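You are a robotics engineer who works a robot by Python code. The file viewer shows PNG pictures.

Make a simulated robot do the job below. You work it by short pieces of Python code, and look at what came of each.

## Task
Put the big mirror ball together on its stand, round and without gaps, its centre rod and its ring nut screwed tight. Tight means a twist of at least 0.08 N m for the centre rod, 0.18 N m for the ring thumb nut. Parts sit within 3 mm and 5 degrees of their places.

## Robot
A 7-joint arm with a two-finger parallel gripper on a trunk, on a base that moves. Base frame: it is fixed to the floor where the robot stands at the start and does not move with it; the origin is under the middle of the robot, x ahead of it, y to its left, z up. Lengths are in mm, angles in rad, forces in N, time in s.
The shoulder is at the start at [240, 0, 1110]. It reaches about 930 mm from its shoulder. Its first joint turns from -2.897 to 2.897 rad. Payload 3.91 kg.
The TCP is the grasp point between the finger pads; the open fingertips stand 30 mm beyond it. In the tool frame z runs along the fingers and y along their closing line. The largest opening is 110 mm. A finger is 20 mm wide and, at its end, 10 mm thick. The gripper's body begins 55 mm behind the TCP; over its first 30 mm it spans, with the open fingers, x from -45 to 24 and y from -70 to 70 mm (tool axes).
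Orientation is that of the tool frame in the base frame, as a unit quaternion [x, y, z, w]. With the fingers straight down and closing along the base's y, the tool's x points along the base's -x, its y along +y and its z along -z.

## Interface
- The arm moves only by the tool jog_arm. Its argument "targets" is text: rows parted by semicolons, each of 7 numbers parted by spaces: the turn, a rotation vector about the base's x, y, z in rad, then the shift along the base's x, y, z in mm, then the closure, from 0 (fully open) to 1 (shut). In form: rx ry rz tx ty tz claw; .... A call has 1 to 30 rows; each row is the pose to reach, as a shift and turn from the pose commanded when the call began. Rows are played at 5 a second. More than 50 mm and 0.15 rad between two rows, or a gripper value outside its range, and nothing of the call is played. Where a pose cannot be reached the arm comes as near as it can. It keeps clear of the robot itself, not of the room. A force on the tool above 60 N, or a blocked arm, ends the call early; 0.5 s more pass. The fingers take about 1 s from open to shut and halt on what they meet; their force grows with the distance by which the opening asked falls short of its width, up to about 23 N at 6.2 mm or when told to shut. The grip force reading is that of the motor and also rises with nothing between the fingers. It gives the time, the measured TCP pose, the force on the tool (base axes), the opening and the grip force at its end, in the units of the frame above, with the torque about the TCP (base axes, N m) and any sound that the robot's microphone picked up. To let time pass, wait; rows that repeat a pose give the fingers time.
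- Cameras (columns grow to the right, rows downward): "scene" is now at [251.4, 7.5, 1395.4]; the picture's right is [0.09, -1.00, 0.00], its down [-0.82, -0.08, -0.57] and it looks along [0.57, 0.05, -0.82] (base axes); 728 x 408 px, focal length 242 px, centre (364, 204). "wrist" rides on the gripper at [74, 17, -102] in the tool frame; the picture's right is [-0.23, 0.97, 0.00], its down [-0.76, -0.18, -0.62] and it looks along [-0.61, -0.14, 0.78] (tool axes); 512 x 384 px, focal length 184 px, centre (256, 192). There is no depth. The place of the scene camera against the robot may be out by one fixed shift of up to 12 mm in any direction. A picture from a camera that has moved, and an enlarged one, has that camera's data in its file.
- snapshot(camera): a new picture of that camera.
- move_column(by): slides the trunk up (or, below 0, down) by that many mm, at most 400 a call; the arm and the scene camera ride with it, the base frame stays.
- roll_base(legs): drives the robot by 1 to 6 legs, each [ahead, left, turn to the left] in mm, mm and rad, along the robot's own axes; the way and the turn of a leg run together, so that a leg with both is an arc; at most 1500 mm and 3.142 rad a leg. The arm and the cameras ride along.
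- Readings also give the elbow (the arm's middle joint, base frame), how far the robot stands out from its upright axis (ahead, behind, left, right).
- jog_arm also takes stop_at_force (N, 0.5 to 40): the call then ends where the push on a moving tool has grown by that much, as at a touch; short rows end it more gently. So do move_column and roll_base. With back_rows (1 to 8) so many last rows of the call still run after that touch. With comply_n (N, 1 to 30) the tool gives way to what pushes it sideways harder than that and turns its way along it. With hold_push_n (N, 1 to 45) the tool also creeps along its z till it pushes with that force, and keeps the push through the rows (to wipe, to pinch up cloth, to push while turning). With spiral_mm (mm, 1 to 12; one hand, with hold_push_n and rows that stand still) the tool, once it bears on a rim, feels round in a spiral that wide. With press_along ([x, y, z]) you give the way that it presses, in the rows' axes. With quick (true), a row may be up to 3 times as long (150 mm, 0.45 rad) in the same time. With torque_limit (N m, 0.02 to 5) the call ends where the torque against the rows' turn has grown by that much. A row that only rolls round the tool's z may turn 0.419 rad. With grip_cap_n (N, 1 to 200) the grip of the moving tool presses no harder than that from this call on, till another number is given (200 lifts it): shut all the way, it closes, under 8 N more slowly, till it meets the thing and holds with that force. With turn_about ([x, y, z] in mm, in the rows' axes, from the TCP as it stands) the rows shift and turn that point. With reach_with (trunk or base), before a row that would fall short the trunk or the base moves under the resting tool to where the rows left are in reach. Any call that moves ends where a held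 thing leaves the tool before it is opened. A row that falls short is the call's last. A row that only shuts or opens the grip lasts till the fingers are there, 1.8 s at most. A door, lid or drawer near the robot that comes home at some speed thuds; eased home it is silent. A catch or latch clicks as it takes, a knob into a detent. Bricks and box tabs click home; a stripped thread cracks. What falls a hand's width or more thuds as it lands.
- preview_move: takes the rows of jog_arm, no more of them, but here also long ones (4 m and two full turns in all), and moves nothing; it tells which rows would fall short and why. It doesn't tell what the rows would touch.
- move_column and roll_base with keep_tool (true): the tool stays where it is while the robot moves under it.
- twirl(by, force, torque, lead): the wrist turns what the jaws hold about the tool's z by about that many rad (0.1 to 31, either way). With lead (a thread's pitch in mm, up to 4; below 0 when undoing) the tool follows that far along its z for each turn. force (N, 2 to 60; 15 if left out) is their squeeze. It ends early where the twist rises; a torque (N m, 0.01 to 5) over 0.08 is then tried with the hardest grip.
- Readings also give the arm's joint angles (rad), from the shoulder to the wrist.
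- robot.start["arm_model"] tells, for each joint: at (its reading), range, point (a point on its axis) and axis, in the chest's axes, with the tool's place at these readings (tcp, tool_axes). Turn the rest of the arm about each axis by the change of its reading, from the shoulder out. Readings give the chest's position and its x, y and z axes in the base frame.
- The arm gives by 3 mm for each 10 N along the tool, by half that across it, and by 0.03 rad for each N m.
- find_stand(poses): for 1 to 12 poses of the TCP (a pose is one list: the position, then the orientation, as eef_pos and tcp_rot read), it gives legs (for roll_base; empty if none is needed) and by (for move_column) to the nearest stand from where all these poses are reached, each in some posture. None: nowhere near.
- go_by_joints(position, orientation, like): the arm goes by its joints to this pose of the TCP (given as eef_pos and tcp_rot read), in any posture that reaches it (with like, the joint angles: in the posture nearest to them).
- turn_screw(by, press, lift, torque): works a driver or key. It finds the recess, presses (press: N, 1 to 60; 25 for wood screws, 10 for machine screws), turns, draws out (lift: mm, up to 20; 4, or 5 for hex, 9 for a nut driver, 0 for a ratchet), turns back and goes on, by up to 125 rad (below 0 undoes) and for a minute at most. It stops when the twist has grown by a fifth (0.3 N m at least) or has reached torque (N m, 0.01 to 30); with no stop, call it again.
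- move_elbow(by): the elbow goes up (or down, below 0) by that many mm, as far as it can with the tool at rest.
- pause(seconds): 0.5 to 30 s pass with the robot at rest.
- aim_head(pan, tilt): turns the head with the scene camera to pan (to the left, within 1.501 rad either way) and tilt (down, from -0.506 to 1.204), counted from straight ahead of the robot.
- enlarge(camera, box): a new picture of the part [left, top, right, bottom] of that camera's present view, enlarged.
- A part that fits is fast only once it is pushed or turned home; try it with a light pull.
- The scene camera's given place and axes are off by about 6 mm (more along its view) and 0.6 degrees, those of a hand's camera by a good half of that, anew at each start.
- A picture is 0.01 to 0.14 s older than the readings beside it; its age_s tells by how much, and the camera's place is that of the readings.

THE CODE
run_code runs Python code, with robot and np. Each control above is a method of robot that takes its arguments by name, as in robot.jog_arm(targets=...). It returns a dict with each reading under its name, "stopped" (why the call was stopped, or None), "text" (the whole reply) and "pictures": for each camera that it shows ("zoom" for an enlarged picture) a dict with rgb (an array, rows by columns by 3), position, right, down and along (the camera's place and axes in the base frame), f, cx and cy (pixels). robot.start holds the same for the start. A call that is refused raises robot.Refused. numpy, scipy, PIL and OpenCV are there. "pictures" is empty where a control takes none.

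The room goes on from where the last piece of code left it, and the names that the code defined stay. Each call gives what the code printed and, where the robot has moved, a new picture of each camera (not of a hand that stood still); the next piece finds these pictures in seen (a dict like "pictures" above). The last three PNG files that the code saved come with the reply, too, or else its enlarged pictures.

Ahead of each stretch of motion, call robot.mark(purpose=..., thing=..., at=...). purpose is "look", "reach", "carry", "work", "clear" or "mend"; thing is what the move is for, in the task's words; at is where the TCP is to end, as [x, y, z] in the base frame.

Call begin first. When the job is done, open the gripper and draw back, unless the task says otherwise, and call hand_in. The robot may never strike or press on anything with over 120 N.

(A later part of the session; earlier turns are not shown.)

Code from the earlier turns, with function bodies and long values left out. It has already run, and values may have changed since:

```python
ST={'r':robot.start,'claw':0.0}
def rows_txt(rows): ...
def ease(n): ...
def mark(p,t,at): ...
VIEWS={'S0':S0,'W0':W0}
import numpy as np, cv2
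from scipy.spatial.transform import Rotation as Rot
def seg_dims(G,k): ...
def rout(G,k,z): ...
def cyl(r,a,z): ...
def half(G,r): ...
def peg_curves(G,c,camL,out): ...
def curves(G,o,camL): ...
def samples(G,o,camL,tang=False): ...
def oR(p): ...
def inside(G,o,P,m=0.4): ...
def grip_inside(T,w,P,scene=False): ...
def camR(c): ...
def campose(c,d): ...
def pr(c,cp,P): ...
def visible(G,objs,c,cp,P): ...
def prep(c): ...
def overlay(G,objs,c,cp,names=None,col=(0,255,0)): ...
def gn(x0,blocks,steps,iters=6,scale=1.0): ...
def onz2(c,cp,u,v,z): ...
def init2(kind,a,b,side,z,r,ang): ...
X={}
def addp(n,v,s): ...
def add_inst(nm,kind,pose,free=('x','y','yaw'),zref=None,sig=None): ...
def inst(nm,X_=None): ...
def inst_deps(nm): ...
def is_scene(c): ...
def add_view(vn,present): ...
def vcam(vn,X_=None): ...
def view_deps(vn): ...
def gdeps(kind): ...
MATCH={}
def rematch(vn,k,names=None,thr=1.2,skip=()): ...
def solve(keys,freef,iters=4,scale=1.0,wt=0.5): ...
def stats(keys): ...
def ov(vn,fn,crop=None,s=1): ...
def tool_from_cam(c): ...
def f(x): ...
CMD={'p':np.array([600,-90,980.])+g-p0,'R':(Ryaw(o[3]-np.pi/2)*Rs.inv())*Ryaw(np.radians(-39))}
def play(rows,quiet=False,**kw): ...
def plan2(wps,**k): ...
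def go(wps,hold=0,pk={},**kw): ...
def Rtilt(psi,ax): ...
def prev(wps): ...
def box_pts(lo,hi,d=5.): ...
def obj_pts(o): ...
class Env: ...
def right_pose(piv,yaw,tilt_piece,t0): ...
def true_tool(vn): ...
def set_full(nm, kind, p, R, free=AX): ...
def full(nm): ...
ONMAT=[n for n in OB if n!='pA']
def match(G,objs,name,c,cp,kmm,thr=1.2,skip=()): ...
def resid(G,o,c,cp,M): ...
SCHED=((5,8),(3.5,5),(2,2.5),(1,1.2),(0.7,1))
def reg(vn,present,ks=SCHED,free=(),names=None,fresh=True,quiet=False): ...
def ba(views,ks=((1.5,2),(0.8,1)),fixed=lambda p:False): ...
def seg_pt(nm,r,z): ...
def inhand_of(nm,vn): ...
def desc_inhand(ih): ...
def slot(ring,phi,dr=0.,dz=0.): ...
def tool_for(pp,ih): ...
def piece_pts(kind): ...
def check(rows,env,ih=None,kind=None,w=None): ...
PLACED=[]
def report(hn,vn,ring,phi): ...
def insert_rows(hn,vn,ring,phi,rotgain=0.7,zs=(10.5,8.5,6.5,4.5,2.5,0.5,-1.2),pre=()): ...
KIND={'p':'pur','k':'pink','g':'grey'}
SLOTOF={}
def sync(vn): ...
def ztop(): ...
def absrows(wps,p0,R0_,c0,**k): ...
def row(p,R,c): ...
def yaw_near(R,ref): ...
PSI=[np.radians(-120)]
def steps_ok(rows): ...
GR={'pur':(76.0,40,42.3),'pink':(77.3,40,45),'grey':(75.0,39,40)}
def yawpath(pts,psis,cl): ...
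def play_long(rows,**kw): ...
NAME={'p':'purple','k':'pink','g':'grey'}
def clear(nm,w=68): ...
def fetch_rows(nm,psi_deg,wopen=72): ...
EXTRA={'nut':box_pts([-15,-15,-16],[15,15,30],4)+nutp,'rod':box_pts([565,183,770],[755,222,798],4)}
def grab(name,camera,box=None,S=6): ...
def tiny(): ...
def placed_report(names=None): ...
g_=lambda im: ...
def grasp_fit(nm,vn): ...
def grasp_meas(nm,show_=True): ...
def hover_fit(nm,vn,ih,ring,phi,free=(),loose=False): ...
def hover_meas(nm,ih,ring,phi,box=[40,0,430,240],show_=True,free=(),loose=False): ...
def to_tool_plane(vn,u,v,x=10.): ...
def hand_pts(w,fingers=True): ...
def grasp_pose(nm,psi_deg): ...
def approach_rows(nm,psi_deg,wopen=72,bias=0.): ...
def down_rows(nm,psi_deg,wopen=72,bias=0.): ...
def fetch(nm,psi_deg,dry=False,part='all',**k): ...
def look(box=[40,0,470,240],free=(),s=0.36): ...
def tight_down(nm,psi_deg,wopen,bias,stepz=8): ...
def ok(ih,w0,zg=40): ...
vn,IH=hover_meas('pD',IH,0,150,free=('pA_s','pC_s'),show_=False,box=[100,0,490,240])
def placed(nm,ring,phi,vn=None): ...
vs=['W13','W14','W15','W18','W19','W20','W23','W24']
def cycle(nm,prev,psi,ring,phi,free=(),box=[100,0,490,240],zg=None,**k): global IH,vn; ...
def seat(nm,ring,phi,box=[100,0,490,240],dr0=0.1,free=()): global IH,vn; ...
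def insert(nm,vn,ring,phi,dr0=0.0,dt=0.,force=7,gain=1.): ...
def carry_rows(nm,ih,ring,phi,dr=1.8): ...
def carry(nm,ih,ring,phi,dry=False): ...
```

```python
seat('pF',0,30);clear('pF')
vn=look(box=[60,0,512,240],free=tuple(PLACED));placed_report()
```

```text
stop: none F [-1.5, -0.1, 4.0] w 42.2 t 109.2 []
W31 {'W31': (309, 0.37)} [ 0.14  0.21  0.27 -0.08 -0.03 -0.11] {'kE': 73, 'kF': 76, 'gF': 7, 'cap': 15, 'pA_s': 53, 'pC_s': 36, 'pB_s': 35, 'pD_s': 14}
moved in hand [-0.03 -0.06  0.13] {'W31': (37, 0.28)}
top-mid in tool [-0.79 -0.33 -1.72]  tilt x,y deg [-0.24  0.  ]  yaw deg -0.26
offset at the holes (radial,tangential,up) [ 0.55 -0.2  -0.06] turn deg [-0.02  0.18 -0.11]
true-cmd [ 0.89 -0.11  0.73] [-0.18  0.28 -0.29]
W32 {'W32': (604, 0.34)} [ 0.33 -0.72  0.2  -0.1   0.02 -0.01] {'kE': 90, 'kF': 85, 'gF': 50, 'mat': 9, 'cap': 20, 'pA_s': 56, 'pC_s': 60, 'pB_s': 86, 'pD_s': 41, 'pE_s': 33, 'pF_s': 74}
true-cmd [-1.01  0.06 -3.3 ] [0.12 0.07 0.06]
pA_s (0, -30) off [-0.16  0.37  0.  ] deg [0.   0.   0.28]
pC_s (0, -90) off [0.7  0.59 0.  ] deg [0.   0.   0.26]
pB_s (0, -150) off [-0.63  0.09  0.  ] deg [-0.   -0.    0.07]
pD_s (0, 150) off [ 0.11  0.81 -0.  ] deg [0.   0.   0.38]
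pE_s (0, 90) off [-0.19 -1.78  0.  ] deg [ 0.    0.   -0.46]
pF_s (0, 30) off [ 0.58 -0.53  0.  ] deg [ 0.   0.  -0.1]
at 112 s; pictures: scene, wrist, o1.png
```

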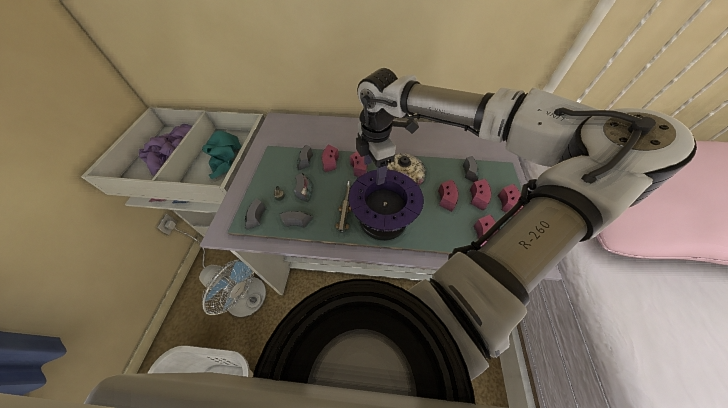

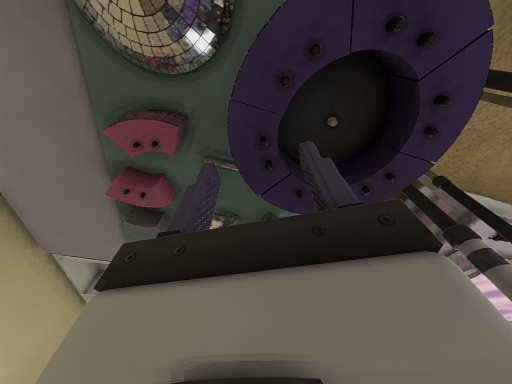

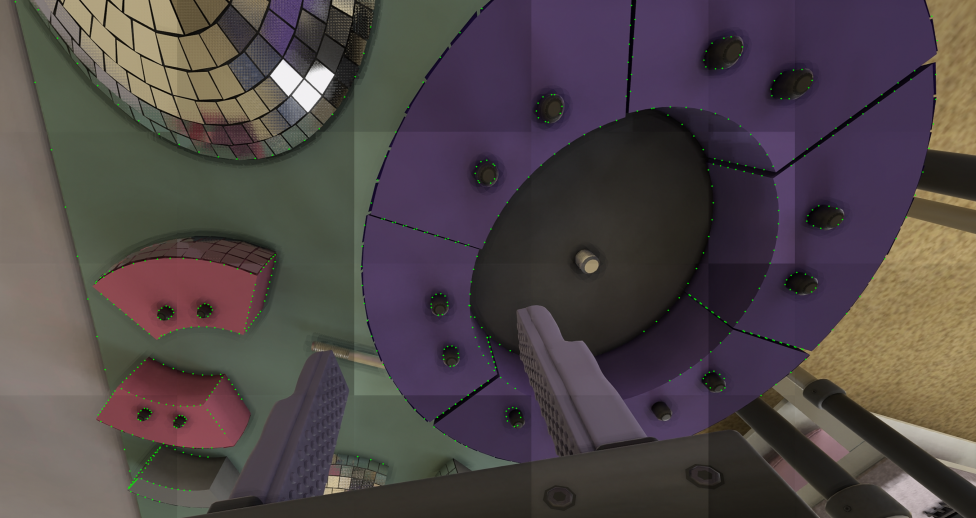

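```python
placed('pE',0,90,'W28')
SC=grab('S4','scene',[330,150,440,250]);reg('S4',ONMAT+PLACED,ks=SCHED[2:])
def refine_ring(vs,names):
    for k,sc in((1.2,1.5),(0.8,1)):
        for v in vs: rematch(v,k)
        solve([q for q in MATCH if q[0] in vs and '@' not in q[1]],lambda p:p.split('.')[0] in vs or p.split('.')[0] in names,scale=sc)
    placed_report(names)
refine_ring(['S4','W30','W31','W32','W26','W28'],list(PLACED))
def peg_off(ring,phi):
    if ring==0: return np.zeros(2)
    sp,sR=slot(ring,phi);e=[]
    for n,(rg,ph) in SLOTOF.items():
        d=(ph-phi+180)%360-180
        if rg==ring-1 and abs(d)==30:
            p,R=full(n);q,Q=slot(rg,ph);L=cyl(68.,-np.sign(d)*np.radians(10),40.);e.append(sR.inv().apply(p+R.apply(L)-q-Q.apply(L))[:2])
    return np.mean(e,0)
print({ph:peg_off(1,ph) for ph in range(-120,181,60)})
def seat(nm,ring,phi,box=[60,0,490,240],dr0=0.1,free=()):
    global IH,vn
    e0=0.7*peg_off(ring,phi)
    r=insert(nm,vn,ring,phi,dr0=dr0+e0[0],dt=e0[1])
    vn,IH=hover_meas(nm,IH,ring,phi,show_=False,box=box,free=free)
    p,R=full(nm+'@'+vn);sp,sR=slot(ring,phi);e=sR.inv().apply(p+R.apply([68,0,0])-sp)-[68,0,0]
    assert e[2]<1.3 and np.abs(e[:2]).max()<1.9,'not seated'
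    placed(nm,ring,phi,vn);sync(vn)
sync('W32');CMD['p']=CMD['p']+[0.3,0,1.5]
GR['pink']=(76.3,40,43.3)
cycle('kF',None,-180,1,120)
```

```text
S4 {'S4': (608, 0.44)} [ 0.08 -0.26  0.37 -0.05 -0.    0.06] {'kE': 63, 'kF': 42, 'mat': 10, 'cap': 53, 'pA_s': 82, 'pC_s': 77, 'pB_s': 73, 'pD_s': 74, 'pE_s': 77, 'pF_s': 53, 'kB': 4}
pA_s (0, -30) off [-0.45  0.31  0.  ] deg [0.   0.   0.33]
pC_s (0, -90) off [0.55 0.35 0.  ] deg [0.   0.   0.26]
pB_s (0, -150) off [-0.61 -0.1   0.  ] deg [-0.   -0.    0.05]
pD_s (0, 150) off [ 0.04  0.61 -0.  ] deg [0.   0.   0.28]
pE_s (0, 90) off [0.32 0.24 0.  ] deg [0.   0.   0.25]
pF_s (0, 30) off [ 0.48 -0.37  0.  ] deg [ 0.   0.  -0.1]
{-120: array([-0.12,  0.4 ]), -60: array([0.06, 0.03]), 0: array([0.13, 0.21]), 60: array([ 0.24, -0.1 ]), 120: array([0.07, 0.29]), 180: array([-0.1 ,  0.06])}
17 clear [18, 18, 28, 31, 49, 99, 99, 99, 48, 36, 30, 26, 26, 27, 30, 32] (17.9, 'pF_s')
every row is in reach
t 116.5 pos [848.2, 287.9, 807.0] yaw -179.88 zaxis [-0.008, 0.002, -1.0] F [0.0, -0.1, 0.0] M [-0.02, 0.0, 0.04] w 44.2 g 5.8 stop None
   q [0.281, 1.532, -1.808, 1.145, -1.501, 1.344, 0.859] elbow [596.1, 47.0, 1094.3] chest [139.1, 111.3, 1116.1] {"joints allow a turn about the tool's z of": [2.094, -3.84]}
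   meas-cmd [ 1.95  1.42 -1.2 ] [0.11 0.46 0.05]
W33 {'W33': (120, 0.39)} [ 0.87 -1.02  1.   -0.07 -0.12  0.15] {'kE': 21, 'gF': 37, 'mat': 5, 'kF@W33': 57}
top-mid in tool [-1.81  0.69 -1.31]  tilt x,y deg [-0.26 -0.01]  yaw deg -0.37
18 psi -150 clear [35, 39, 53, 99, 99, 99, 55, 44, 42, 40, 39, 26, 18, 15, 13, 11, 9, 6]
every row is in reach
t 120.6 pos [592.9, 157.8, 936.5] yaw -150.23 zaxis [-0.0135, -0.0036, -0.9999] F [0.6, 0.9, -0.5] M [-0.01, 0.01, 0.0] w 44.5 g 7.0 stop None
   q [1.025, 1.761, -1.58, 2.299, -1.422, 1.445, 0.745] elbow [455.3, -171.9, 1187.7] chest [140.7, 110.2, 1116.5] {"joints allow a turn about the tool's z of": [2.269, -3.665]}
   meas-cmd [1.08 2.5  1.5 ] [-0.09  0.55  0.11]
W34 {'W34': (380, 0.41)} [-0.05 -1.1   0.54  0.17 -0.02 -0.01] {'kA': 38, 'kB': 9, 'gD': 31, 'mat': 5, 'pA_s': 76, 'pC_s': 88, 'pB_s': 28, 'pE_s': 36, 'pF_s': 69}
moved in hand [ 0.11 -0.24  0.51] {'W34': (57, 0.35)}
top-mid in tool [-1.57  0.58 -1.82]  tilt x,y deg [-0.2 -0. ]  yaw deg -0.24
offset at the holes (radial,tangential,up) [ 1.35 -0.41 14.89] turn deg [ 0.39 -0.31 -0.02]
true-cmd [ 0.76 -0.44  1.42] [0.09 0.45 0.11]
at 121 s; pictures: scene, wrist, o1.png
```

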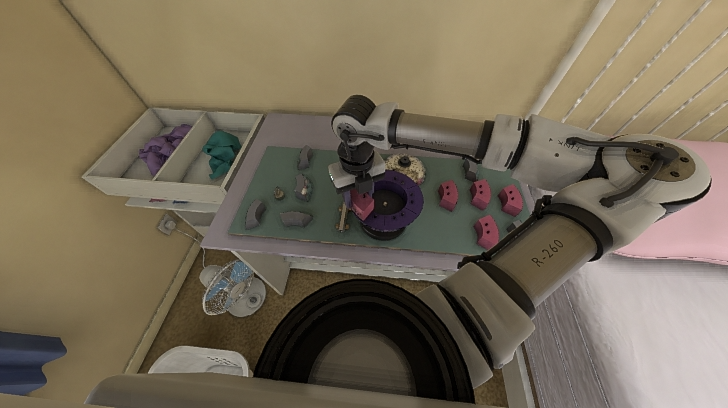

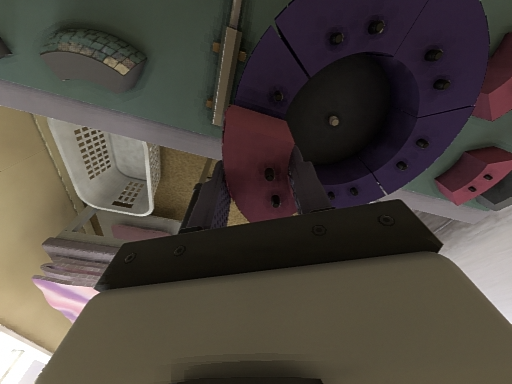

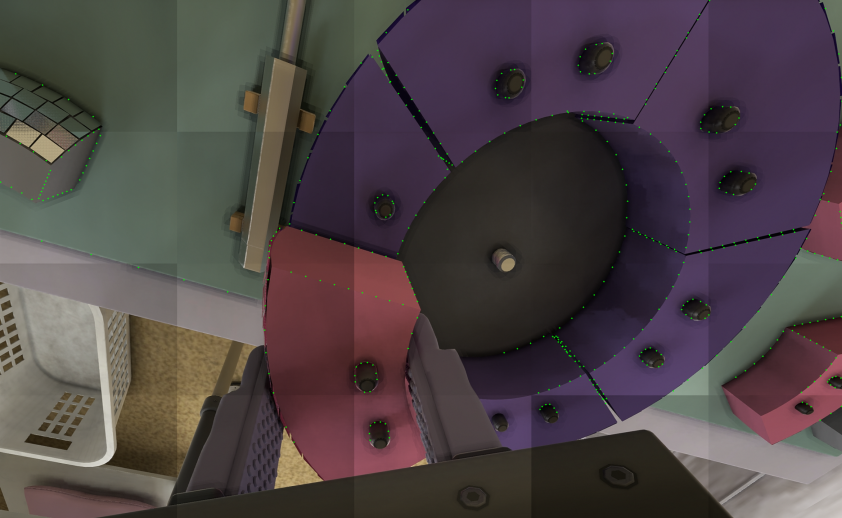

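```python
GR['pink']=(77.0,40,44.3)
def insert(nm,vn,ring,phi,dr0=0.0,dt=0.,force=7,gain=1.):
    hn=nm+'@'+vn;tp,tR=true_tool(vn);p,R=full(hn);sp,sR=slot(ring,phi)
    dv=(sR*R.inv()).as_rotvec()*gain;D=Rot.from_rotvec(dv)
    ref=p+R.apply([68,0,0]);tgt=sp+sR.apply([68+dr0,dt,0]);sh=tgt+D.apply(tp-ref)-tp
    z0=ref[2]-tgt[2]
    seq=[min(z0-1,12.5),min(z0-2.5,10.5)] if z0>11 else [z0+0.6,z0+0.2]
    seq+=[z for z in(8.5,6.5,4,1.8,0,-1,-1.8,-1.8) if z<seq[-1]-1]
    rows=[list(dv)+list(sh+[0,0,z])+[1] for z in seq]
    mark('carry',NAME[nm[0]]+' mirror ball segment',tp+sh)
    r=play(rows,stop_at_force=force,quiet=True);print('stop:',(r['stopped'] or 'none')[:20],'F',r['wrist_force'],'w',r['gripper_width'],'t',r['time'],[(k,r[k]) for k in r if 'sound' in k or 'heard' in k]);return r
seat('kF',1,120)
cycle('kE','kF',-160,1,60,box=[40,0,470,240])
```

```text
stop: stopped in row 9: th F [0.4, 0.0, 0.9] w 44.3 t 122.9 []
W35 {'W35': (342, 0.39)} [-0.58 -1.43 -0.33  0.12 -0.03 -0.12] {'kA': 19, 'gD': 50, 'mat': 7, 'pA_s': 69, 'pC_s': 80, 'pB_s': 18, 'pE_s': 32, 'pF_s': 67}
moved in hand [ 0.03  0.   -0.21] {'W35': (61, 0.36)}
top-mid in tool [-1.57  0.54 -1.61]  tilt x,y deg [-0.14  0.  ]  yaw deg -0.28
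offset at the holes (radial,tangential,up) [ 0.19 -0.07  0.62] turn deg [-0.03 -0.04  0.  ]
true-cmd [ 1.34 -2.43 -0.18] [ 0.06 -0.22 -0.05]
15 clear [23, 27, 58, 99, 99, 99, 99, 55, 48, 39, 31, 28, 29, 30] (22.6, 'kF_s')
every row is in reach
t 129.1 pos [827.8, 178.6, 808.1] yaw -160.30 zaxis [-0.0023, 0.0016, -1.0] F [0.3, -0.8, -0.5] M [-0.02, -0.01, 0.02] w 44.3 g 4.6 stop None
   q [0.56, 1.546, -1.813, 1.372, -1.543, 1.33, 0.468] elbow [560.5, -49.9, 1100.8] chest [140.7, 110.2, 1116.5] {"joints allow a turn about the tool's z of": [2.443, -3.316]}
   meas-cmd [-0.01  1.28 -0.1 ] [ 0.09  0.13 -0.14]
W36 {'W36': (63, 0.29)} [-0.2  -0.3  -0.32  0.05 -0.06  0.01] {'cap': 4, 'kE@W36': 59}
top-mid in tool [ 0.11 -1.06 -1.04]  tilt x,y deg [-0.04 -0.17]  yaw deg -0.72
27 psi -29 clear [34, 34, 54, 99, 99, 99, 99, 99, 99, 99, 99, 99, 99, 99, 99, 56, 48, 42, 36, 16, 13, 8, 5, 2, 1, 1, 1]
every row is in reach
t 134.8 pos [668.0, 155.4, 935.8] yaw -29.32 zaxis [0.0009, -0.0044, -1.0] F [-0.2, -0.1, -0.9] M [0.0, 0.01, -0.01] w 44.1 g 6.5 stop None
   q [0.925, 1.634, -1.548, 2.059, -1.506, 1.564, -1.494] elbow [483.7, -156.5, 1140.9] chest [139.0, 110.4, 1118.1] {"joints allow a turn about the tool's z of": [4.538, -1.396]}
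   meas-cmd [-1.01  0.68  0.53] [-0.08 -0.1  -0.08]
W37 {'W37': (446, 0.55)} [-0.11 -2.21  0.26  0.18  0.1  -0.04] {'kA': 97, 'gA': 25, 'gE': 26, 'gF': 26, 'mat': 15, 'pC_s': 76, 'pB_s': 79, 'pD_s': 13, 'pE_s': 8, 'kF_s': 74, 'pA_s': 7}
moved in hand [ 0.04 -0.07 -0.1 ] {'W37': (52, 0.3)}
top-mid in tool [ 0.04 -1.02 -0.94]  tilt x,y deg [-0.06 -0.22]  yaw deg -0.46
offset at the holes (radial,tangential,up) [ 1.39  0.2  13.3 ] turn deg [ 0.16 -0.27  0.24]
true-cmd [-0.49 -0.46  0.44] [ 0.27  0.02 -0.02]
at 135 s; pictures: scene, wrist, o1.png
```

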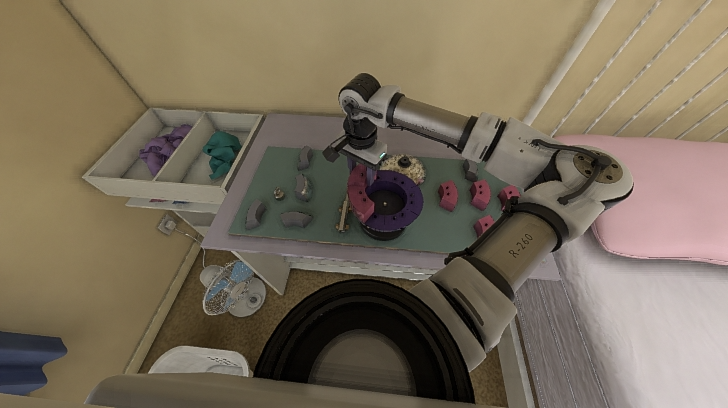

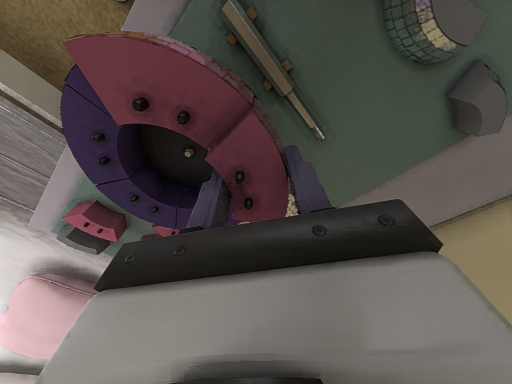

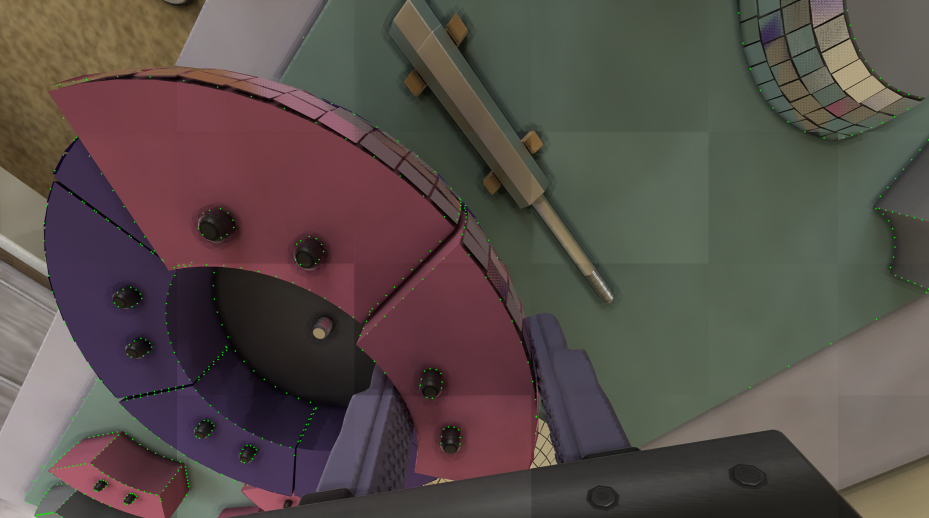

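```python
seat('kE',1,60,box=[40,0,470,240],free=('kF_s',))
cycle('kA','kE',0,1,180,box=[60,0,490,240])
```

```text
stop: none F [0.0, -0.8, 5.2] w 44.1 t 137.0 []
W38 {'W38': (392, 0.42)} [ 0.19 -1.4   0.51  0.08  0.23 -0.06] {'kA': 88, 'gA': 13, 'gE': 21, 'gF': 16, 'mat': 13, 'pC_s': 72, 'pB_s': 74, 'pD_s': 10, 'pE_s': 7, 'kF_s': 73, 'pA_s': 5}
moved in hand [ 0.01 -0.04 -0.08] {'W38': (48, 0.22)}
top-mid in tool [ 0.   -1.01 -0.86]  tilt x,y deg [-0.08 -0.2 ]  yaw deg -0.28
offset at the holes (radial,tangential,up) [ 1.15 -0.54  0.24] turn deg [-0.04  0.16  0.42]
true-cmd [0.29 0.22 2.54] [0.12 0.03 0.22]
18 clear [22, 19, 39, 99, 99, 99, 99, 99, 99, 49, 35, 29, 25, 25, 26, 29, 30] (18.6, 'kE_s')
every row is in reach
t 144.5 pos [603.0, -206.2, 805.0] yaw -0.11 zaxis [0.0, 0.0, -1.0] F [0.0, 0.4, 0.0] M [-0.01, -0.03, -0.02] w 44.4 g 6.4 stop None
   q [1.655, 1.391, -1.705, 1.833, -1.778, 1.489, -2.939] elbow [246.4, -244.8, 1046.5] chest [140.7, 110.2, 1115.4] {"joints allow a turn about the tool's z of": [6.109, 0.0]}
   meas-cmd [ 0.15  2.4  -3.2 ] [ 0.    0.   -0.15]
W39 {'W39': (94, 0.25)} [ 0.43  0.44 -1.15  0.   -0.02 -0.16] {'gA': 34, 'mat': 5, 'kA@W39': 55}
top-mid in tool [ 1.08  0.74 -4.23]  tilt x,y deg [0.16 0.17]  yaw deg -0.25
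Traceback (most recent call last):
  File "code62", line 3, in <module>
    cycle('kA','kE',0,1,180,box=[60,0,490,240])
    ~~~~~^^^^^^^^^^^^^^^^^^^^^^^^^^^^^^^^^^^^^^
  File "code56", line 20, in cycle
    assert ok(IH,g_[2],g_[1]),'grasp'
           ~~^^^^^^^^^^^^^^^^
AssertionError: grasp
at 145 s; pictures: scene, wrist
```

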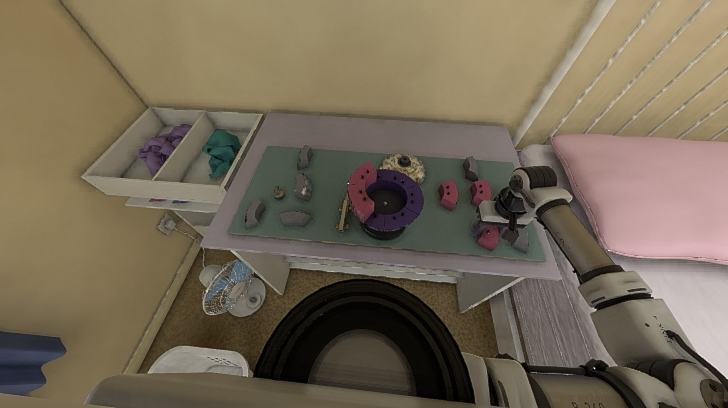

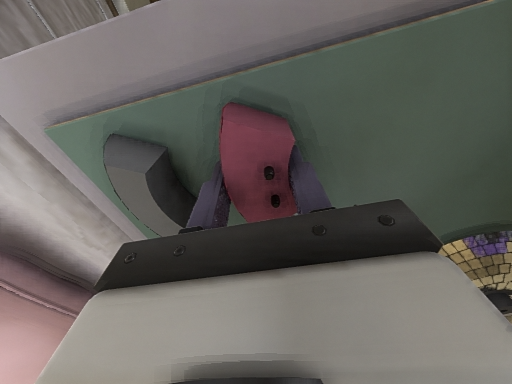

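```python
def sync(vn):
    p,R=true_tool(vn);F=np.array(ST['r']['wrist_force'],float)
    if np.linalg.norm(F)>2: p=p-F*[0.15,0.15,0.3]
    CMD['p'],CMD['R']=p,R
def ok(ih,w0,zg=40):
    m=ih[0]+ih[1].apply([76,0,zg]);return abs(ST['r']['gripper_width']-w0)<1.5 and np.abs(m).max()<5
sync('W39')
r=carry('kA',IH,1,180);vn,IH=hover_meas('kA',IH,1,180,box=[60,0,490,240],free=('kE_s',))
```

```text
22 psi -90 clear [34, 38, 55, 99, 99, 99, 99, 99, 99, 99, 99, 99, 52, 39, 13, 10, 7, 5, 3, 2, 2, 2]
every row is in reach
t 149.3 pos [549.2, 86.8, 932.8] yaw -90.16 zaxis [-0.0042, 0.0042, -1.0] F [0.3, 0.1, 0.2] M [0.01, 0.02, 0.01] w 44.4 g 6.6 stop None
   q [1.311, 1.726, -1.553, 2.445, -1.452, 1.463, -0.438] elbow [365.2, -223.1, 1173.3] chest [140.2, 109.9, 1116.2] {"joints allow a turn about the tool's z of": [3.491, -2.443]}
   meas-cmd [-1.8   1.45  0.72] [0.08 0.42 0.06]
W40 {'W40': (243, 0.38)} [ 0.59 -0.63  0.62  0.08 -0.18 -0.11] {'pA_s': 82, 'pC_s': 24, 'pF_s': 44, 'kF_s': 56, 'kE_s': 37}
moved in hand [ 0.01 -0.16  0.46] {'W40': (52, 0.33)}
top-mid in tool [ 1.23  0.73 -4.69]  tilt x,y deg [0.14 0.16]  yaw deg -0.34
offset at the holes (radial,tangential,up) [ 3.26  0.43 14.06] turn deg [-0.12 -0.27  0.18]
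true-cmd [-1.28 -0.69  0.64] [0.09 0.28 0.09]
at 149 s; pictures: scene, wrist, o1.png
```

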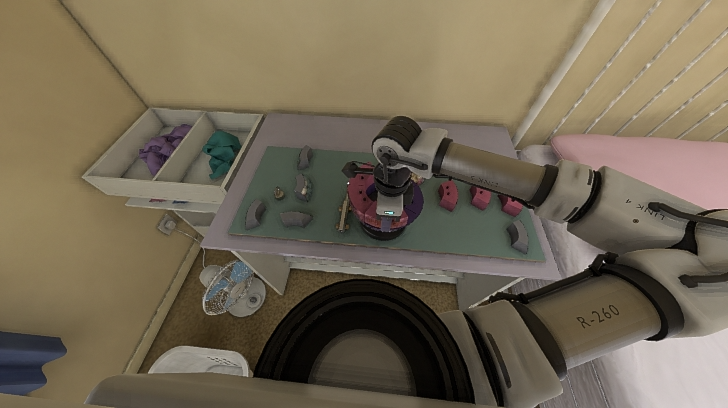

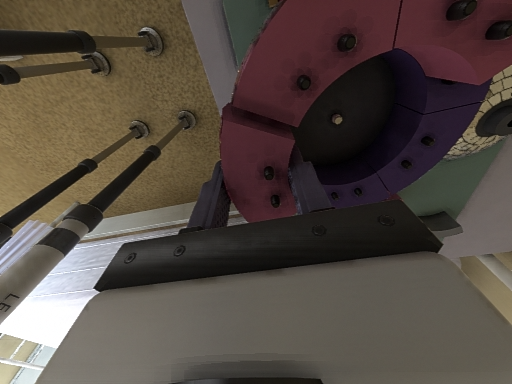

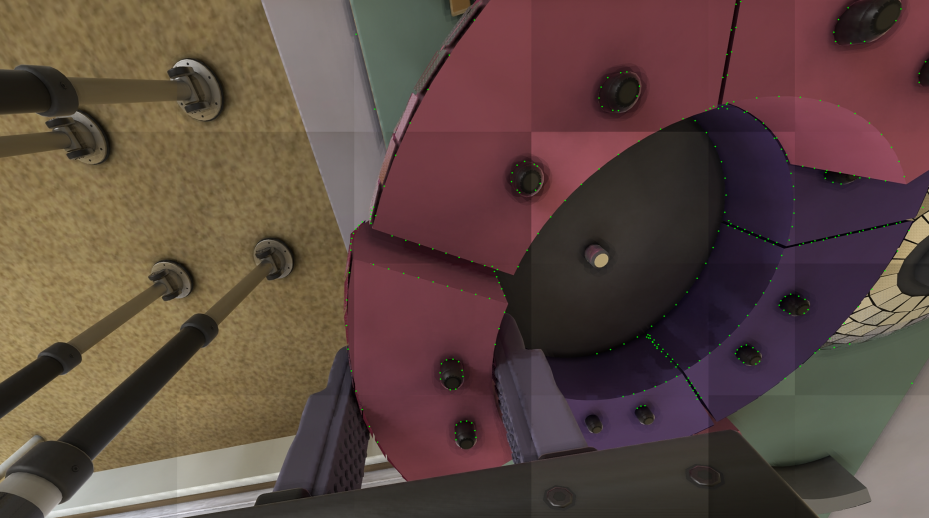

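```python
seat('kA',1,180)
cycle('kB','kA',0,1,-120,free=('kA_s',))
```

```text
stop: none F [0.3, -1.1, 6.1] w 44.3 t 151.5 []
W41 {'W41': (218, 0.45)} [ 0.53 -1.02 -0.12  0.02 -0.09 -0.26] {'pA_s': 77, 'pC_s': 17, 'pF_s': 40, 'kF_s': 56, 'kE_s': 28}
moved in hand [0.08 0.02 0.31] {'W41': (44, 0.42)}
top-mid in tool [ 1.21  0.66 -5.  ]  tilt x,y deg [0.11 0.17]  yaw deg -0.25
offset at the holes (radial,tangential,up) [0.56 0.19 0.45] turn deg [ 0.34  0.39 -0.03]
true-cmd [-1.97 -0.6   2.53] [-0.28 -0.11  0.15]
21 clear [17, 17, 19, 29, 50, 59, 99, 99, 99, 99, 49, 99, 47, 34, 28, 23, 23, 24, 27, 29] (16.8, 'kA_s')
every row is in reach
t 159.4 pos [724.9, -113.0, 808.9] yaw 0.23 zaxis [-0.006, -0.002, -1.0] F [-0.1, -0.1, -0.6] M [0.03, -0.01, 0.03] w 44.3 g 7.0 stop None
   q [1.258, 1.438, -1.709, 1.634, -1.714, 1.447, -2.751] elbow [382.4, -217.9, 1066.3] chest [138.8, 110.4, 1117.6] {"joints allow a turn about the tool's z of": [5.934, -0.175]}
   meas-cmd [0.37 0.85 0.7 ] [-0.11  0.34  0.12]
W42 {'W42': (99, 0.24)} [-0.14  0.17  0.41  0.08  0.11 -0.03] {'kC': 40, 'kB@W42': 59}
top-mid in tool [-0.05  0.7  -0.3 ]  tilt x,y deg [ 0.47 -0.04]  yaw deg -0.51
17 psi -30 clear [33, 37, 55, 99, 99, 99, 99, 99, 46, 16, 13, 9, 5, 3, 1, 1, 1]
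every row is in reach
t 163.1 pos [590.0, 19.5, 935.3] yaw -30.27 zaxis [-0.0102, 0.0007, -0.9999] F [1.0, 0.2, -0.8] M [0.02, 0.04, 0.02] w 44.2 g 7.0 stop None
   q [1.398, 1.646, -1.532, 2.281, -1.482, 1.559, -1.728] elbow [335.8, -238.2, 1147.0] chest [140.0, 110.2, 1115.6] {"joints allow a turn about the tool's z of": [4.712, -1.222]}
   meas-cmd [-0.27  1.02 -0.72] [-0.17  0.16  0.21]
W43 {'W43': (296, 0.57)} [ 0.36 -0.97  0.28  0.22  0.09 -0.05] {'gA': 38, 'mat': 15, 'pA_s': 25, 'pE_s': 26, 'pF_s': 47, 'kF_s': 41, 'kE_s': 46, 'kA_s': 58}
moved in hand [-0.02 -0.02  0.1 ] {'W43': (44, 0.35)}
top-mid in tool [-0.03  0.72 -0.39]  tilt x,y deg [ 0.45 -0.04]  yaw deg -0.55
offset at the holes (radial,tangential,up) [ 2.6  -0.66 13.39] turn deg [-0.17 -0.06  0.25]
true-cmd [-0.81 -0.44  0.3 ] [0.02 0.16 0.2 ]
at 163 s; pictures: scene, wrist, o1.png
```

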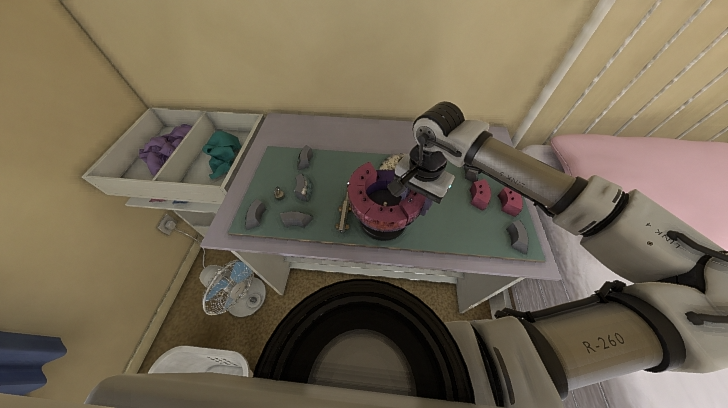

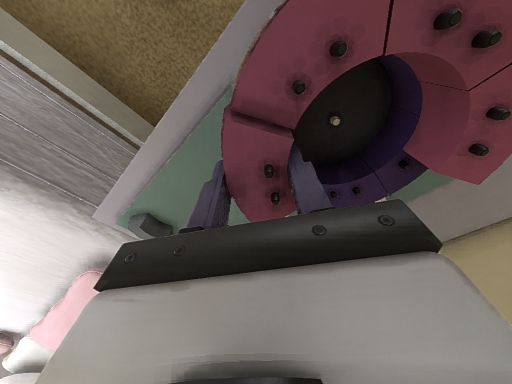

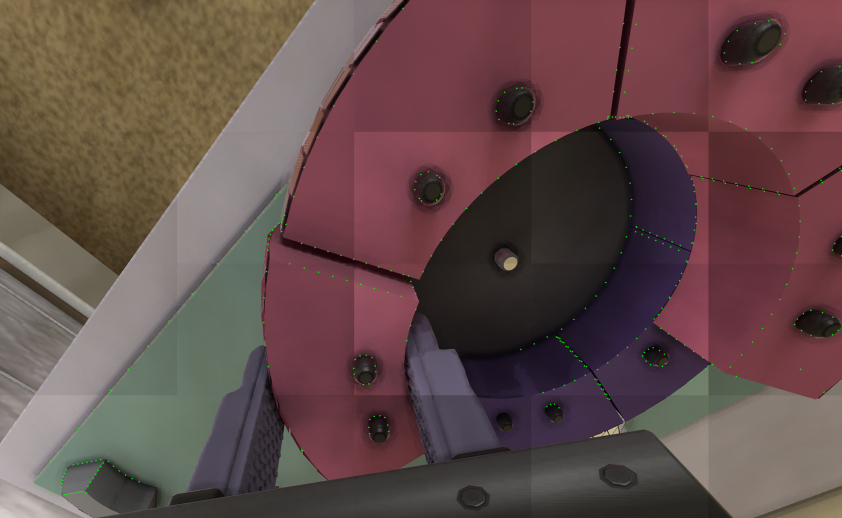

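```python
fr=lambda ring:tuple(n for n in PLACED if SLOTOF[n][0]==ring)
IH=hover_fit('kB',vn,IH,1,-120,free=fr(1))
seat('kB',1,-120,free=fr(1))
cycle('kC','kB',-185,1,-60,free=fr(1),box=[20,0,450,240])
```

```text
W43 {'W43': (288, 0.38)} [ 0.98 -1.22  0.25  0.23  0.2  -0.07] {'gA': 35, 'mat': 15, 'pA_s': 26, 'pE_s': 14, 'pF_s': 45, 'kF_s': 48, 'kE_s': 47, 'kA_s': 58}
moved in hand [ 0.    0.01 -0.02] {'W43': (44, 0.35)}
top-mid in tool [-0.04  0.72 -0.37]  tilt x,y deg [ 0.44 -0.04]  yaw deg -0.55
offset at the holes (radial,tangential,up) [ 2.64 -0.25 13.22] turn deg [-0.28 -0.1   0.22]
true-cmd [-0.4  -0.68  0.16] [0.03 0.26 0.18]
stop: none F [1.0, 0.2, 5.5] w 44.2 t 165.3 []
W44 {'W44': (245, 0.46)} [ 0.39 -0.8   0.23  0.16  0.1  -0.05] {'gA': 21, 'mat': 14, 'pA_s': 19, 'pE_s': 13, 'pF_s': 51, 'kF_s': 36, 'kE_s': 35, 'kA_s': 56}
moved in hand [ 0.03  0.1  -0.28] {'W44': (37, 0.17)}
top-mid in tool [-0.14  0.68 -0.09]  tilt x,y deg [ 0.43 -0.02]  yaw deg -0.34
offset at the holes (radial,tangential,up) [-0.12  1.01  0.11] turn deg [-0.19  0.02 -0.5 ]
true-cmd [ 0.27 -0.88  2.35] [ 0.15  0.4  -0.11]
28 clear [21, 22, 24, 28, 35, 45, 49, 52, 55, 58, 99, 99, 99, 99, 99, 99, 99, 99, 99, 45, 29, 21, 15, 15, 16, 18, 20] (15.0, 'kD')
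every row is in reach
t 174.8 pos [736.8, -212.7, 807.7] yaw 174.96 zaxis [-0.0097, 0.0064, -0.9999] F [0.7, -0.5, 1.1] M [0.05, 0.03, -0.02] w 44.3 g 5.6 stop None
   q [1.244, 1.518, -1.808, 1.347, -1.564, 1.337, 0.197] elbow [390.9, -217.1, 1100.7] chest [139.1, 110.7, 1125.4] {"joints allow a turn about the tool's z of": [2.793, -3.142]}
   meas-cmd [-1.45  1.99 -0.5 ] [0.37 0.56 0.03]
W45 {'W45': (122, 0.19)} [-1.41  0.64 -1.07  0.1   0.02 -0.  ] {'kD': 39, 'gB': 21, 'kC@W45': 62}
top-mid in tool [ 1.93 -0.99 -1.18]  tilt x,y deg [-0.54 -0.33]  yaw deg -0.44
16 psi -150 clear [15, 23, 42, 99, 99, 99, 99, 45, 17, 12, 8, 4, 2, 0, 0, 1]
every row is in reach
t 178.4 pos [666.8, 20.8, 936.3] yaw -149.36 zaxis [-0.0209, 0.0005, -0.9998] F [0.1, 0.5, -0.3] M [-0.04, -0.02, -0.01] w 44.3 g 5.8 stop None
   q [1.222, 1.724, -1.63, 2.028, -1.443, 1.464, 0.262] elbow [395.3, -211.7, 1182.1] chest [139.5, 110.4, 1127.4] {"joints allow a turn about the tool's z of": [2.793, -3.142]}
   meas-cmd [-0.5   3.53  1.16] [0.03 0.57 0.16]
W46 {'W46': (365, 0.44)} [-0.98 -0.62 -0.48  0.05  0.07 -0.06] {'kD': 14, 'cap': 13, 'pA_s': 37, 'pD_s': 27, 'pE_s': 32, 'pF_s': 46, 'kF_s': 80, 'kE_s': 87, 'kA_s': 22, 'gA': 7}
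moved in hand [0.01 0.02 0.04] {'W46': (62, 0.17)}
top-mid in tool [ 1.95 -0.98 -1.22]  tilt x,y deg [-0.55 -0.33]  yaw deg -0.37
offset at the holes (radial,tangential,up) [ 0.42 -0.69 14.08] turn deg [-0.37  0.36  0.22]
true-cmd [-0.94  0.78  1.  ] [0.12 0.52 0.15]
at 178 s; pictures: scene, wrist, o1.png
```

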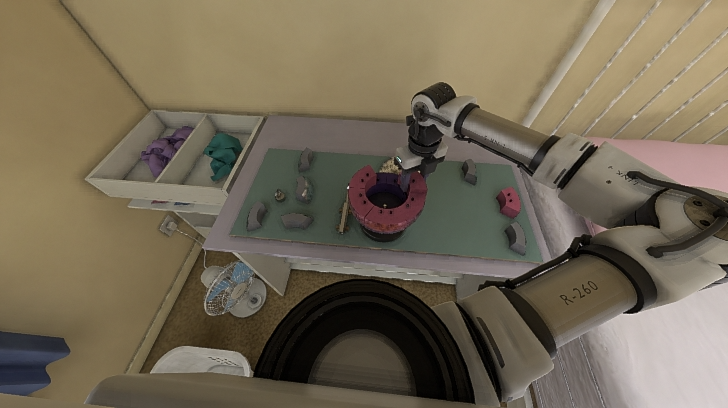

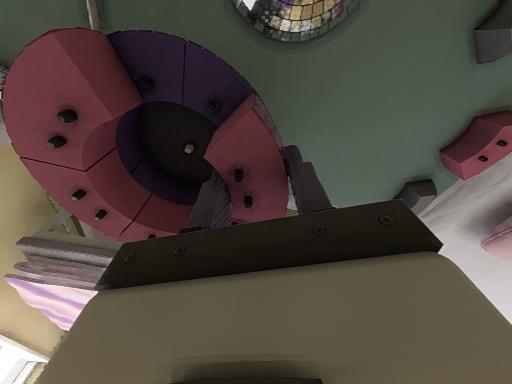

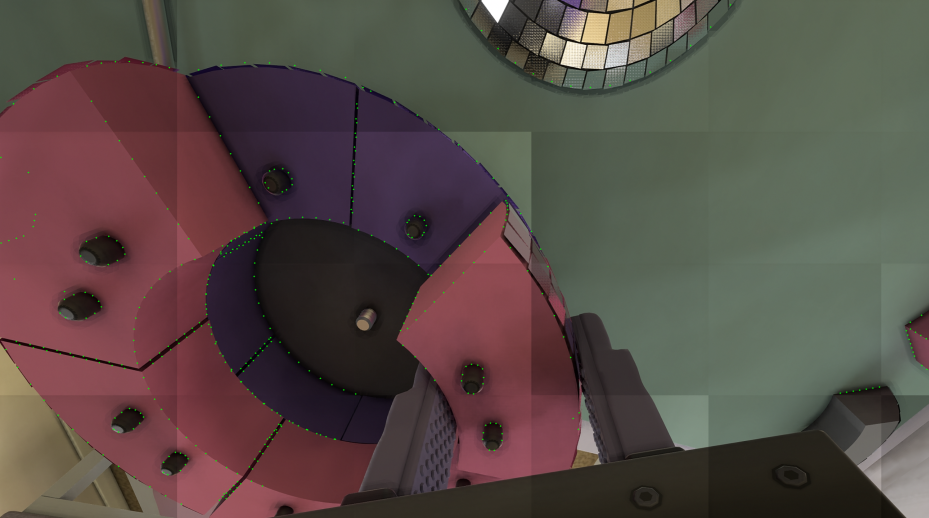

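```python
def visible(G,objs,c,cp,P):
    d=cp[0]-P; D=np.linalg.norm(d,axis=1); d/=D[:,None]
    s=np.concatenate([np.arange(1,20,1.),np.arange(20,min(D.max(),480),3.)])
    Q=P[:,None]+d[:,None]*s[None,:,None]; ok_=s[None]<D[:,None]-5
    occ=np.zeros(len(P),bool)
    for o in objs.values():
        if o['kind']=='mat': continue
        ctr=o['pose'][:3]+(oR(o['pose'])@np.array([72,0,20.]) if o['kind'] in('pur','pink','grey') else 0)
        if np.linalg.norm(np.cross(ctr-P,d),axis=1).min()>(62 if o['kind'] in('pur','pink','grey') else 115): continue
        occ|=(inside(G,o,Q)&ok_).any(1)
    s=np.linspace(0.0,0.97,220); Q=P[:,None]+d[:,None]*(s[None]*D[:,None])[...,None]
    st=c['state']; Rt=Rot.from_quat(st['tcp_rot']).as_matrix(); sc=c['f']/c.get('S',6)>200
    T=(np.array(st['eef_pos']) if sc else c['position']-Rt@np.array([74,17,-102.]),Rt)
    occ|=grip_inside(T,st['gripper_width'],Q,sc).any(1)
    return ~occ
seat('kC',1,-60,free=fr(1),box=[20,0,450,240])
cycle('kD','kC',-180,1,0,free=fr(1),box=[20,0,450,240])
```

```text
stop: stopped in row 10: t F [-0.9, 0.0, 1.3] w 44.4 t 180.9 []
W47 {'W47': (334, 0.52)} [ 0.22 -0.1   0.06  0.15 -0.05  0.12] {'cap': 15, 'pA_s': 32, 'pD_s': 35, 'pE_s': 34, 'pF_s': 40, 'kF_s': 67, 'kE_s': 82, 'kA_s': 15, 'kD': 9, 'pB_s': 5}
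moved in hand [ 0.04 -0.01  0.28] {'W47': (59, 0.24)}
top-mid in tool [ 1.94 -0.95 -1.51]  tilt x,y deg [-0.56 -0.32]  yaw deg -0.06
offset at the holes (radial,tangential,up) [1.2  0.49 0.2 ] turn deg [0.18 0.13 0.6 ]
true-cmd [ 0.51 -1.43 -0.11] [ 0.12 -0.05  0.09]
17 clear [17, 29, 41, 99, 99, 99, 99, 99, 99, 99, 99, 99, 99, 99, 99, 99] (17.0, 'kC_s')
every row is in reach
t 187.8 pos [725.5, -302.1, 809.6] yaw -180.00 zaxis [0.002, -0.004, -1.0] F [0.3, 0.1, -0.2] M [-0.01, 0.02, 0.02] w 44.2 g 6.3 stop None
   q [1.267, 1.506, -1.798, 1.133, -1.538, 1.335, -0.129] elbow [382.6, -223.2, 1098.2] chest [139.5, 110.4, 1127.4] {"joints allow a turn about the tool's z of": [3.142, -2.793]}
   meas-cmd [0.89 1.13 1.4 ] [-0.23 -0.11 -0.1 ]
W48 {'W48': (68, 0.29)} [-0.11  0.16 -0.41  0.1  -0.1   0.06] {'mat': 6, 'kD@W48': 62}
top-mid in tool [ 1.73 -0.93  1.04]  tilt x,y deg [0.35 0.19]  yaw deg -0.32
22 psi -90 clear [30, 34, 48, 99, 99, 99, 99, 99, 99, 56, 38, 30, 29, 29, 16, 13, 9, 5, 3, 1, 1, 1]
every row is in reach
t 192.6 pos [709.3, 86.4, 938.9] yaw -89.76 zaxis [0.0042, 0.0071, -1.0] F [-0.5, 0.4, -0.5] M [0.03, 0.04, 0.03] w 44.1 g 6.7 stop None
   q [1.018, 1.674, -1.607, 1.923, -1.485, 1.492, -0.674] elbow [460.1, -175.6, 1166.4] chest [139.9, 109.7, 1129.0] {"joints allow a turn about the tool's z of": [3.84, -2.269]}
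   meas-cmd [1.03 1.64 1.56] [ 0.05 -0.06 -0.11]
W49 {'W49': (379, 0.34)} [ 0.43 -0.27  0.59  0.1  -0.06 -0.24] {'mat': 7, 'cap': 69, 'pB_s': 35, 'pD_s': 28, 'kF_s': 67, 'kE_s': 73, 'kA_s': 78, 'kB_s': 18, 'pE_s': 4}
moved in hand [ 0.02  0.07 -0.02] {'W49': (59, 0.22)}
top-mid in tool [ 1.8  -0.91  1.06]  tilt x,y deg [0.2  0.23]  yaw deg -0.05
offset at the holes (radial,tangential,up) [ 3.63  0.37 13.53] turn deg [ 0.28 -0.05 -0.  ]
true-cmd [1.76 0.1  0.55] [ 0.13 -0.09 -0.27]
at 193 s; pictures: scene, wrist, o1.png
```

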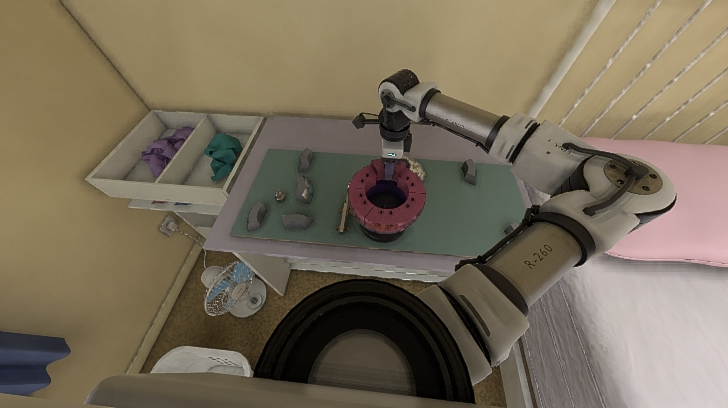

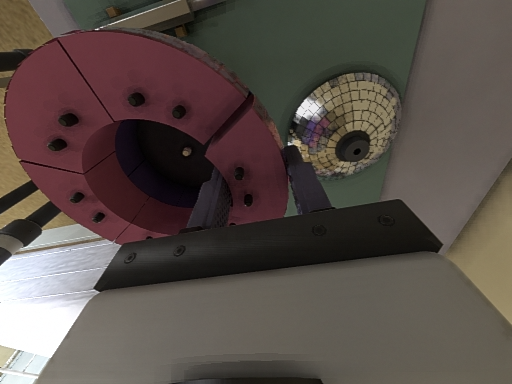

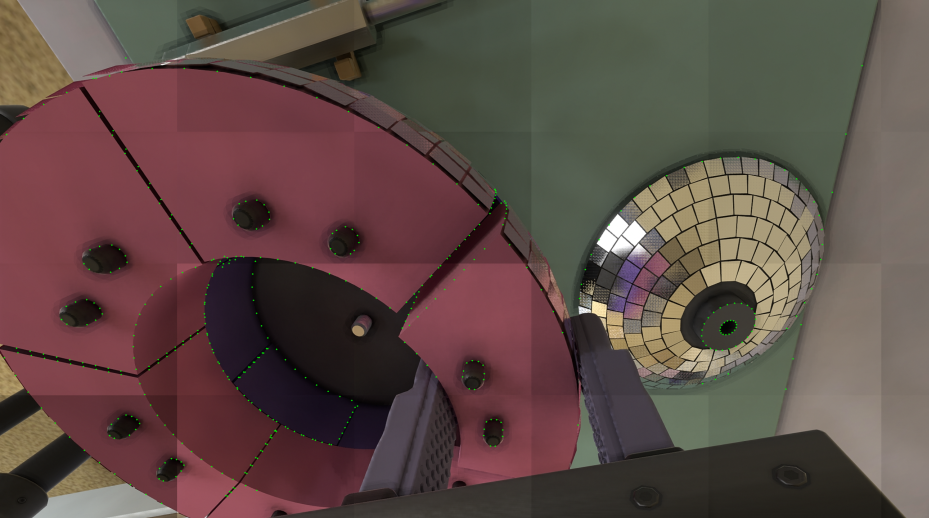

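```python
seat('kD',1,0,free=fr(1),box=[20,0,450,240]);clear('kD')
vn=look(box=[0,0,470,240],free=fr(1));placed_report(fr(1))
```

```text
stop: none F [-0.2, -0.2, 4.7] w 44.1 t 194.7 []
W50 {'W50': (347, 0.33)} [ 1.06 -0.31 -0.35 -0.02 -0.05 -0.14] {'mat': 7, 'cap': 67, 'pB_s': 25, 'pD_s': 26, 'pF_s': 9, 'kF_s': 61, 'kE_s': 73, 'kA_s': 67, 'kB_s': 12}
moved in hand [ 0.02 -0.11  0.05] {'W50': (43, 0.16)}
top-mid in tool [ 1.69 -0.89  1.01]  tilt x,y deg [0.19 0.22]  yaw deg -0.10
offset at the holes (radial,tangential,up) [-0.74  0.71  0.19] turn deg [-0.27 -0.19 -0.01]
true-cmd [0.67 0.98 2.53] [-0.16 -0.27 -0.23]
W51 {'W51': (555, 0.36)} [ 1.26 -0.54 -0.7  -0.11 -0.17 -0.14] {'mat': 8, 'cap': 74, 'pA_s': 14, 'pC_s': 11, 'pB_s': 23, 'pD_s': 27, 'pE_s': 7, 'pF_s': 8, 'kF_s': 78, 'kE_s': 74, 'kA_s': 86, 'kB_s': 24, 'kC_s': 46, 'kD_s': 75}
true-cmd [-0.48 -0.04  0.28] [-0.03 -0.05  0.05]
kF_s (1, 120) off [ 0.04 -1.08 -0.  ] deg [ 0.    0.   -0.24]
kE_s (1, 60) off [ 0.82  0.4  -0.  ] deg [ 0.    0.   -0.08]
kA_s (1, 180) off [-0.36 -0.32  0.  ] deg [0.   0.   0.13]
kB_s (1, -120) off [-0.76 -0.09 -0.  ] deg [-0.   -0.   -0.05]
kC_s (1, -60) off [-0.13  0.54  0.  ] deg [0.   0.   0.31]
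kD_s (1, 0) off [-0.99  0.9   0.  ] deg [0.   0.   0.26]
at 197 s; pictures: scene, wrist, o1.png
```

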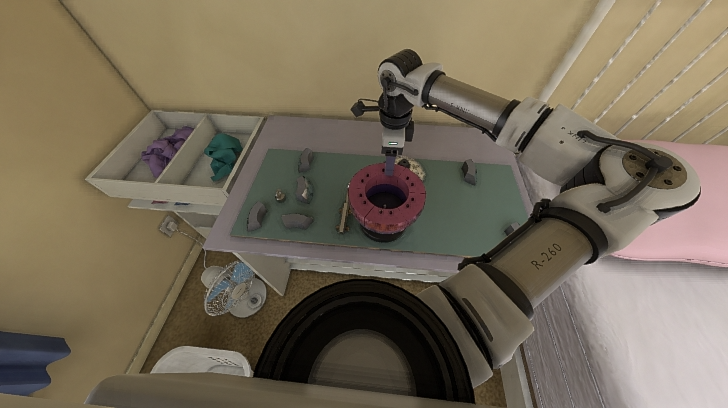

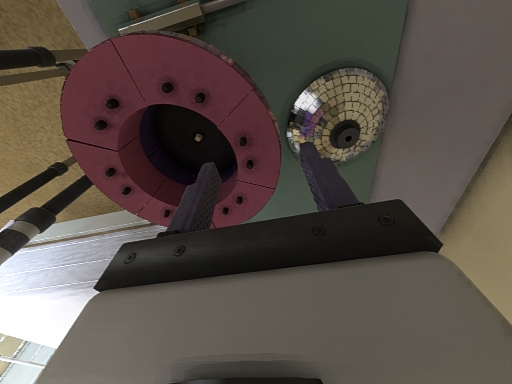

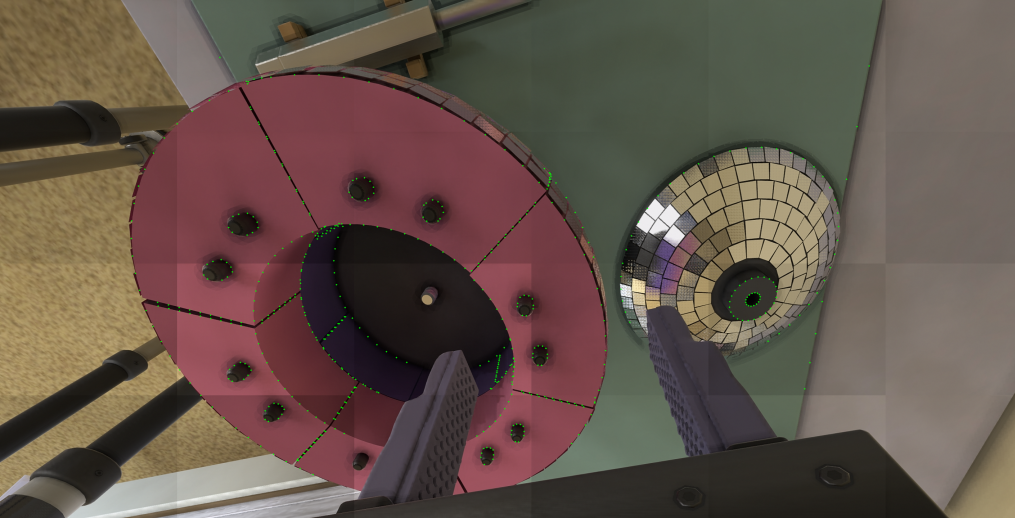

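```python
SC=grab('S5','scene',[330,150,440,250]);reg('S5',ONMAT+PLACED,ks=SCHED[2:])
refine_ring(['S5','W49','W50','W51'],list(fr(1)))
print({ph:peg_off(2,ph) for ph in range(-150,181,60)})
for v in list(VIEWS):
    VIEWS[v].pop('lab',None)
sync('W51');GR['grey']=(74.9,37.5,40.8)
r=fetch('gB',-180);IH=grasp_meas('gB')
```

```text
S5 {'S5': (657, 0.63)} [ 0.95  1.55  0.15 -0.08  0.05 -0.05] {'mat': 14, 'cap': 32, 'pA_s': 40, 'pC_s': 17, 'pB_s': 21, 'pD_s': 23, 'pE_s': 17, 'pF_s': 30, 'kF_s': 78, 'kE_s': 81, 'kA_s': 78, 'kB_s': 78, 'kC_s': 87, 'kD_s': 61}
kF_s (1, 120) off [-0.03 -1.   -0.  ] deg [ 0.    0.   -0.25]
kE_s (1, 60) off [ 0.83  0.34 -0.  ] deg [ 0.    0.   -0.06]
kA_s (1, 180) off [-0.32 -0.19  0.  ] deg [0.   0.   0.16]
kB_s (1, -120) off [-0.73 -0.   -0.  ] deg [-0.   -0.   -0.03]
kC_s (1, -60) off [0.  0.5 0. ] deg [0.   0.   0.35]
kD_s (1, 0) off [-0.92  0.82  0.  ] deg [0.   0.   0.26]
{-150: array([-0.53, -0.19]), -90: array([-0.39,  0.4 ]), -30: array([-0.49,  0.33]), 30: array([0.04, 0.94]), 90: array([ 0.66, -0.5 ]), 150: array([-0.3 , -0.59])}
20 clear [23, 22, 26, 29, 34, 55, 99, 99, 99, 99, 99, 99, 99, 99, 99, 99, 99, 99, 99] (21.5, 'kD_s')
every row is in reach
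t 203.1 pos [845.3, -204.3, 805.9] yaw 179.77 zaxis [0.002, 0.004, -1.0] F [0.8, -0.5, 0.5] M [0.01, -0.02, -0.01] w 40.5 g 6.5 stop None
   q [0.867, 1.468, -1.772, 0.773, -1.496, 1.354, -0.089] elbow [497.6, -137.7, 1085.3] chest [139.8, 109.7, 1129.0] {"joints allow a turn about the tool's z of": [3.142, -2.793]}
   meas-cmd [-0.93  2.12  0.2 ] [ 0.23 -0.11 -0.26]
W52 {'W52': (55, 0.58)} [-1.35  0.08 -1.95 -0.11 -0.15  0.01] {'mat': 5, 'gB@W52': 50}
top-mid in tool [ 2.24  1.81 -5.18]  tilt x,y deg [ 0.4  -0.04]  yaw deg -0.46
at 203 s; pictures: scene, wrist, o2.png
```

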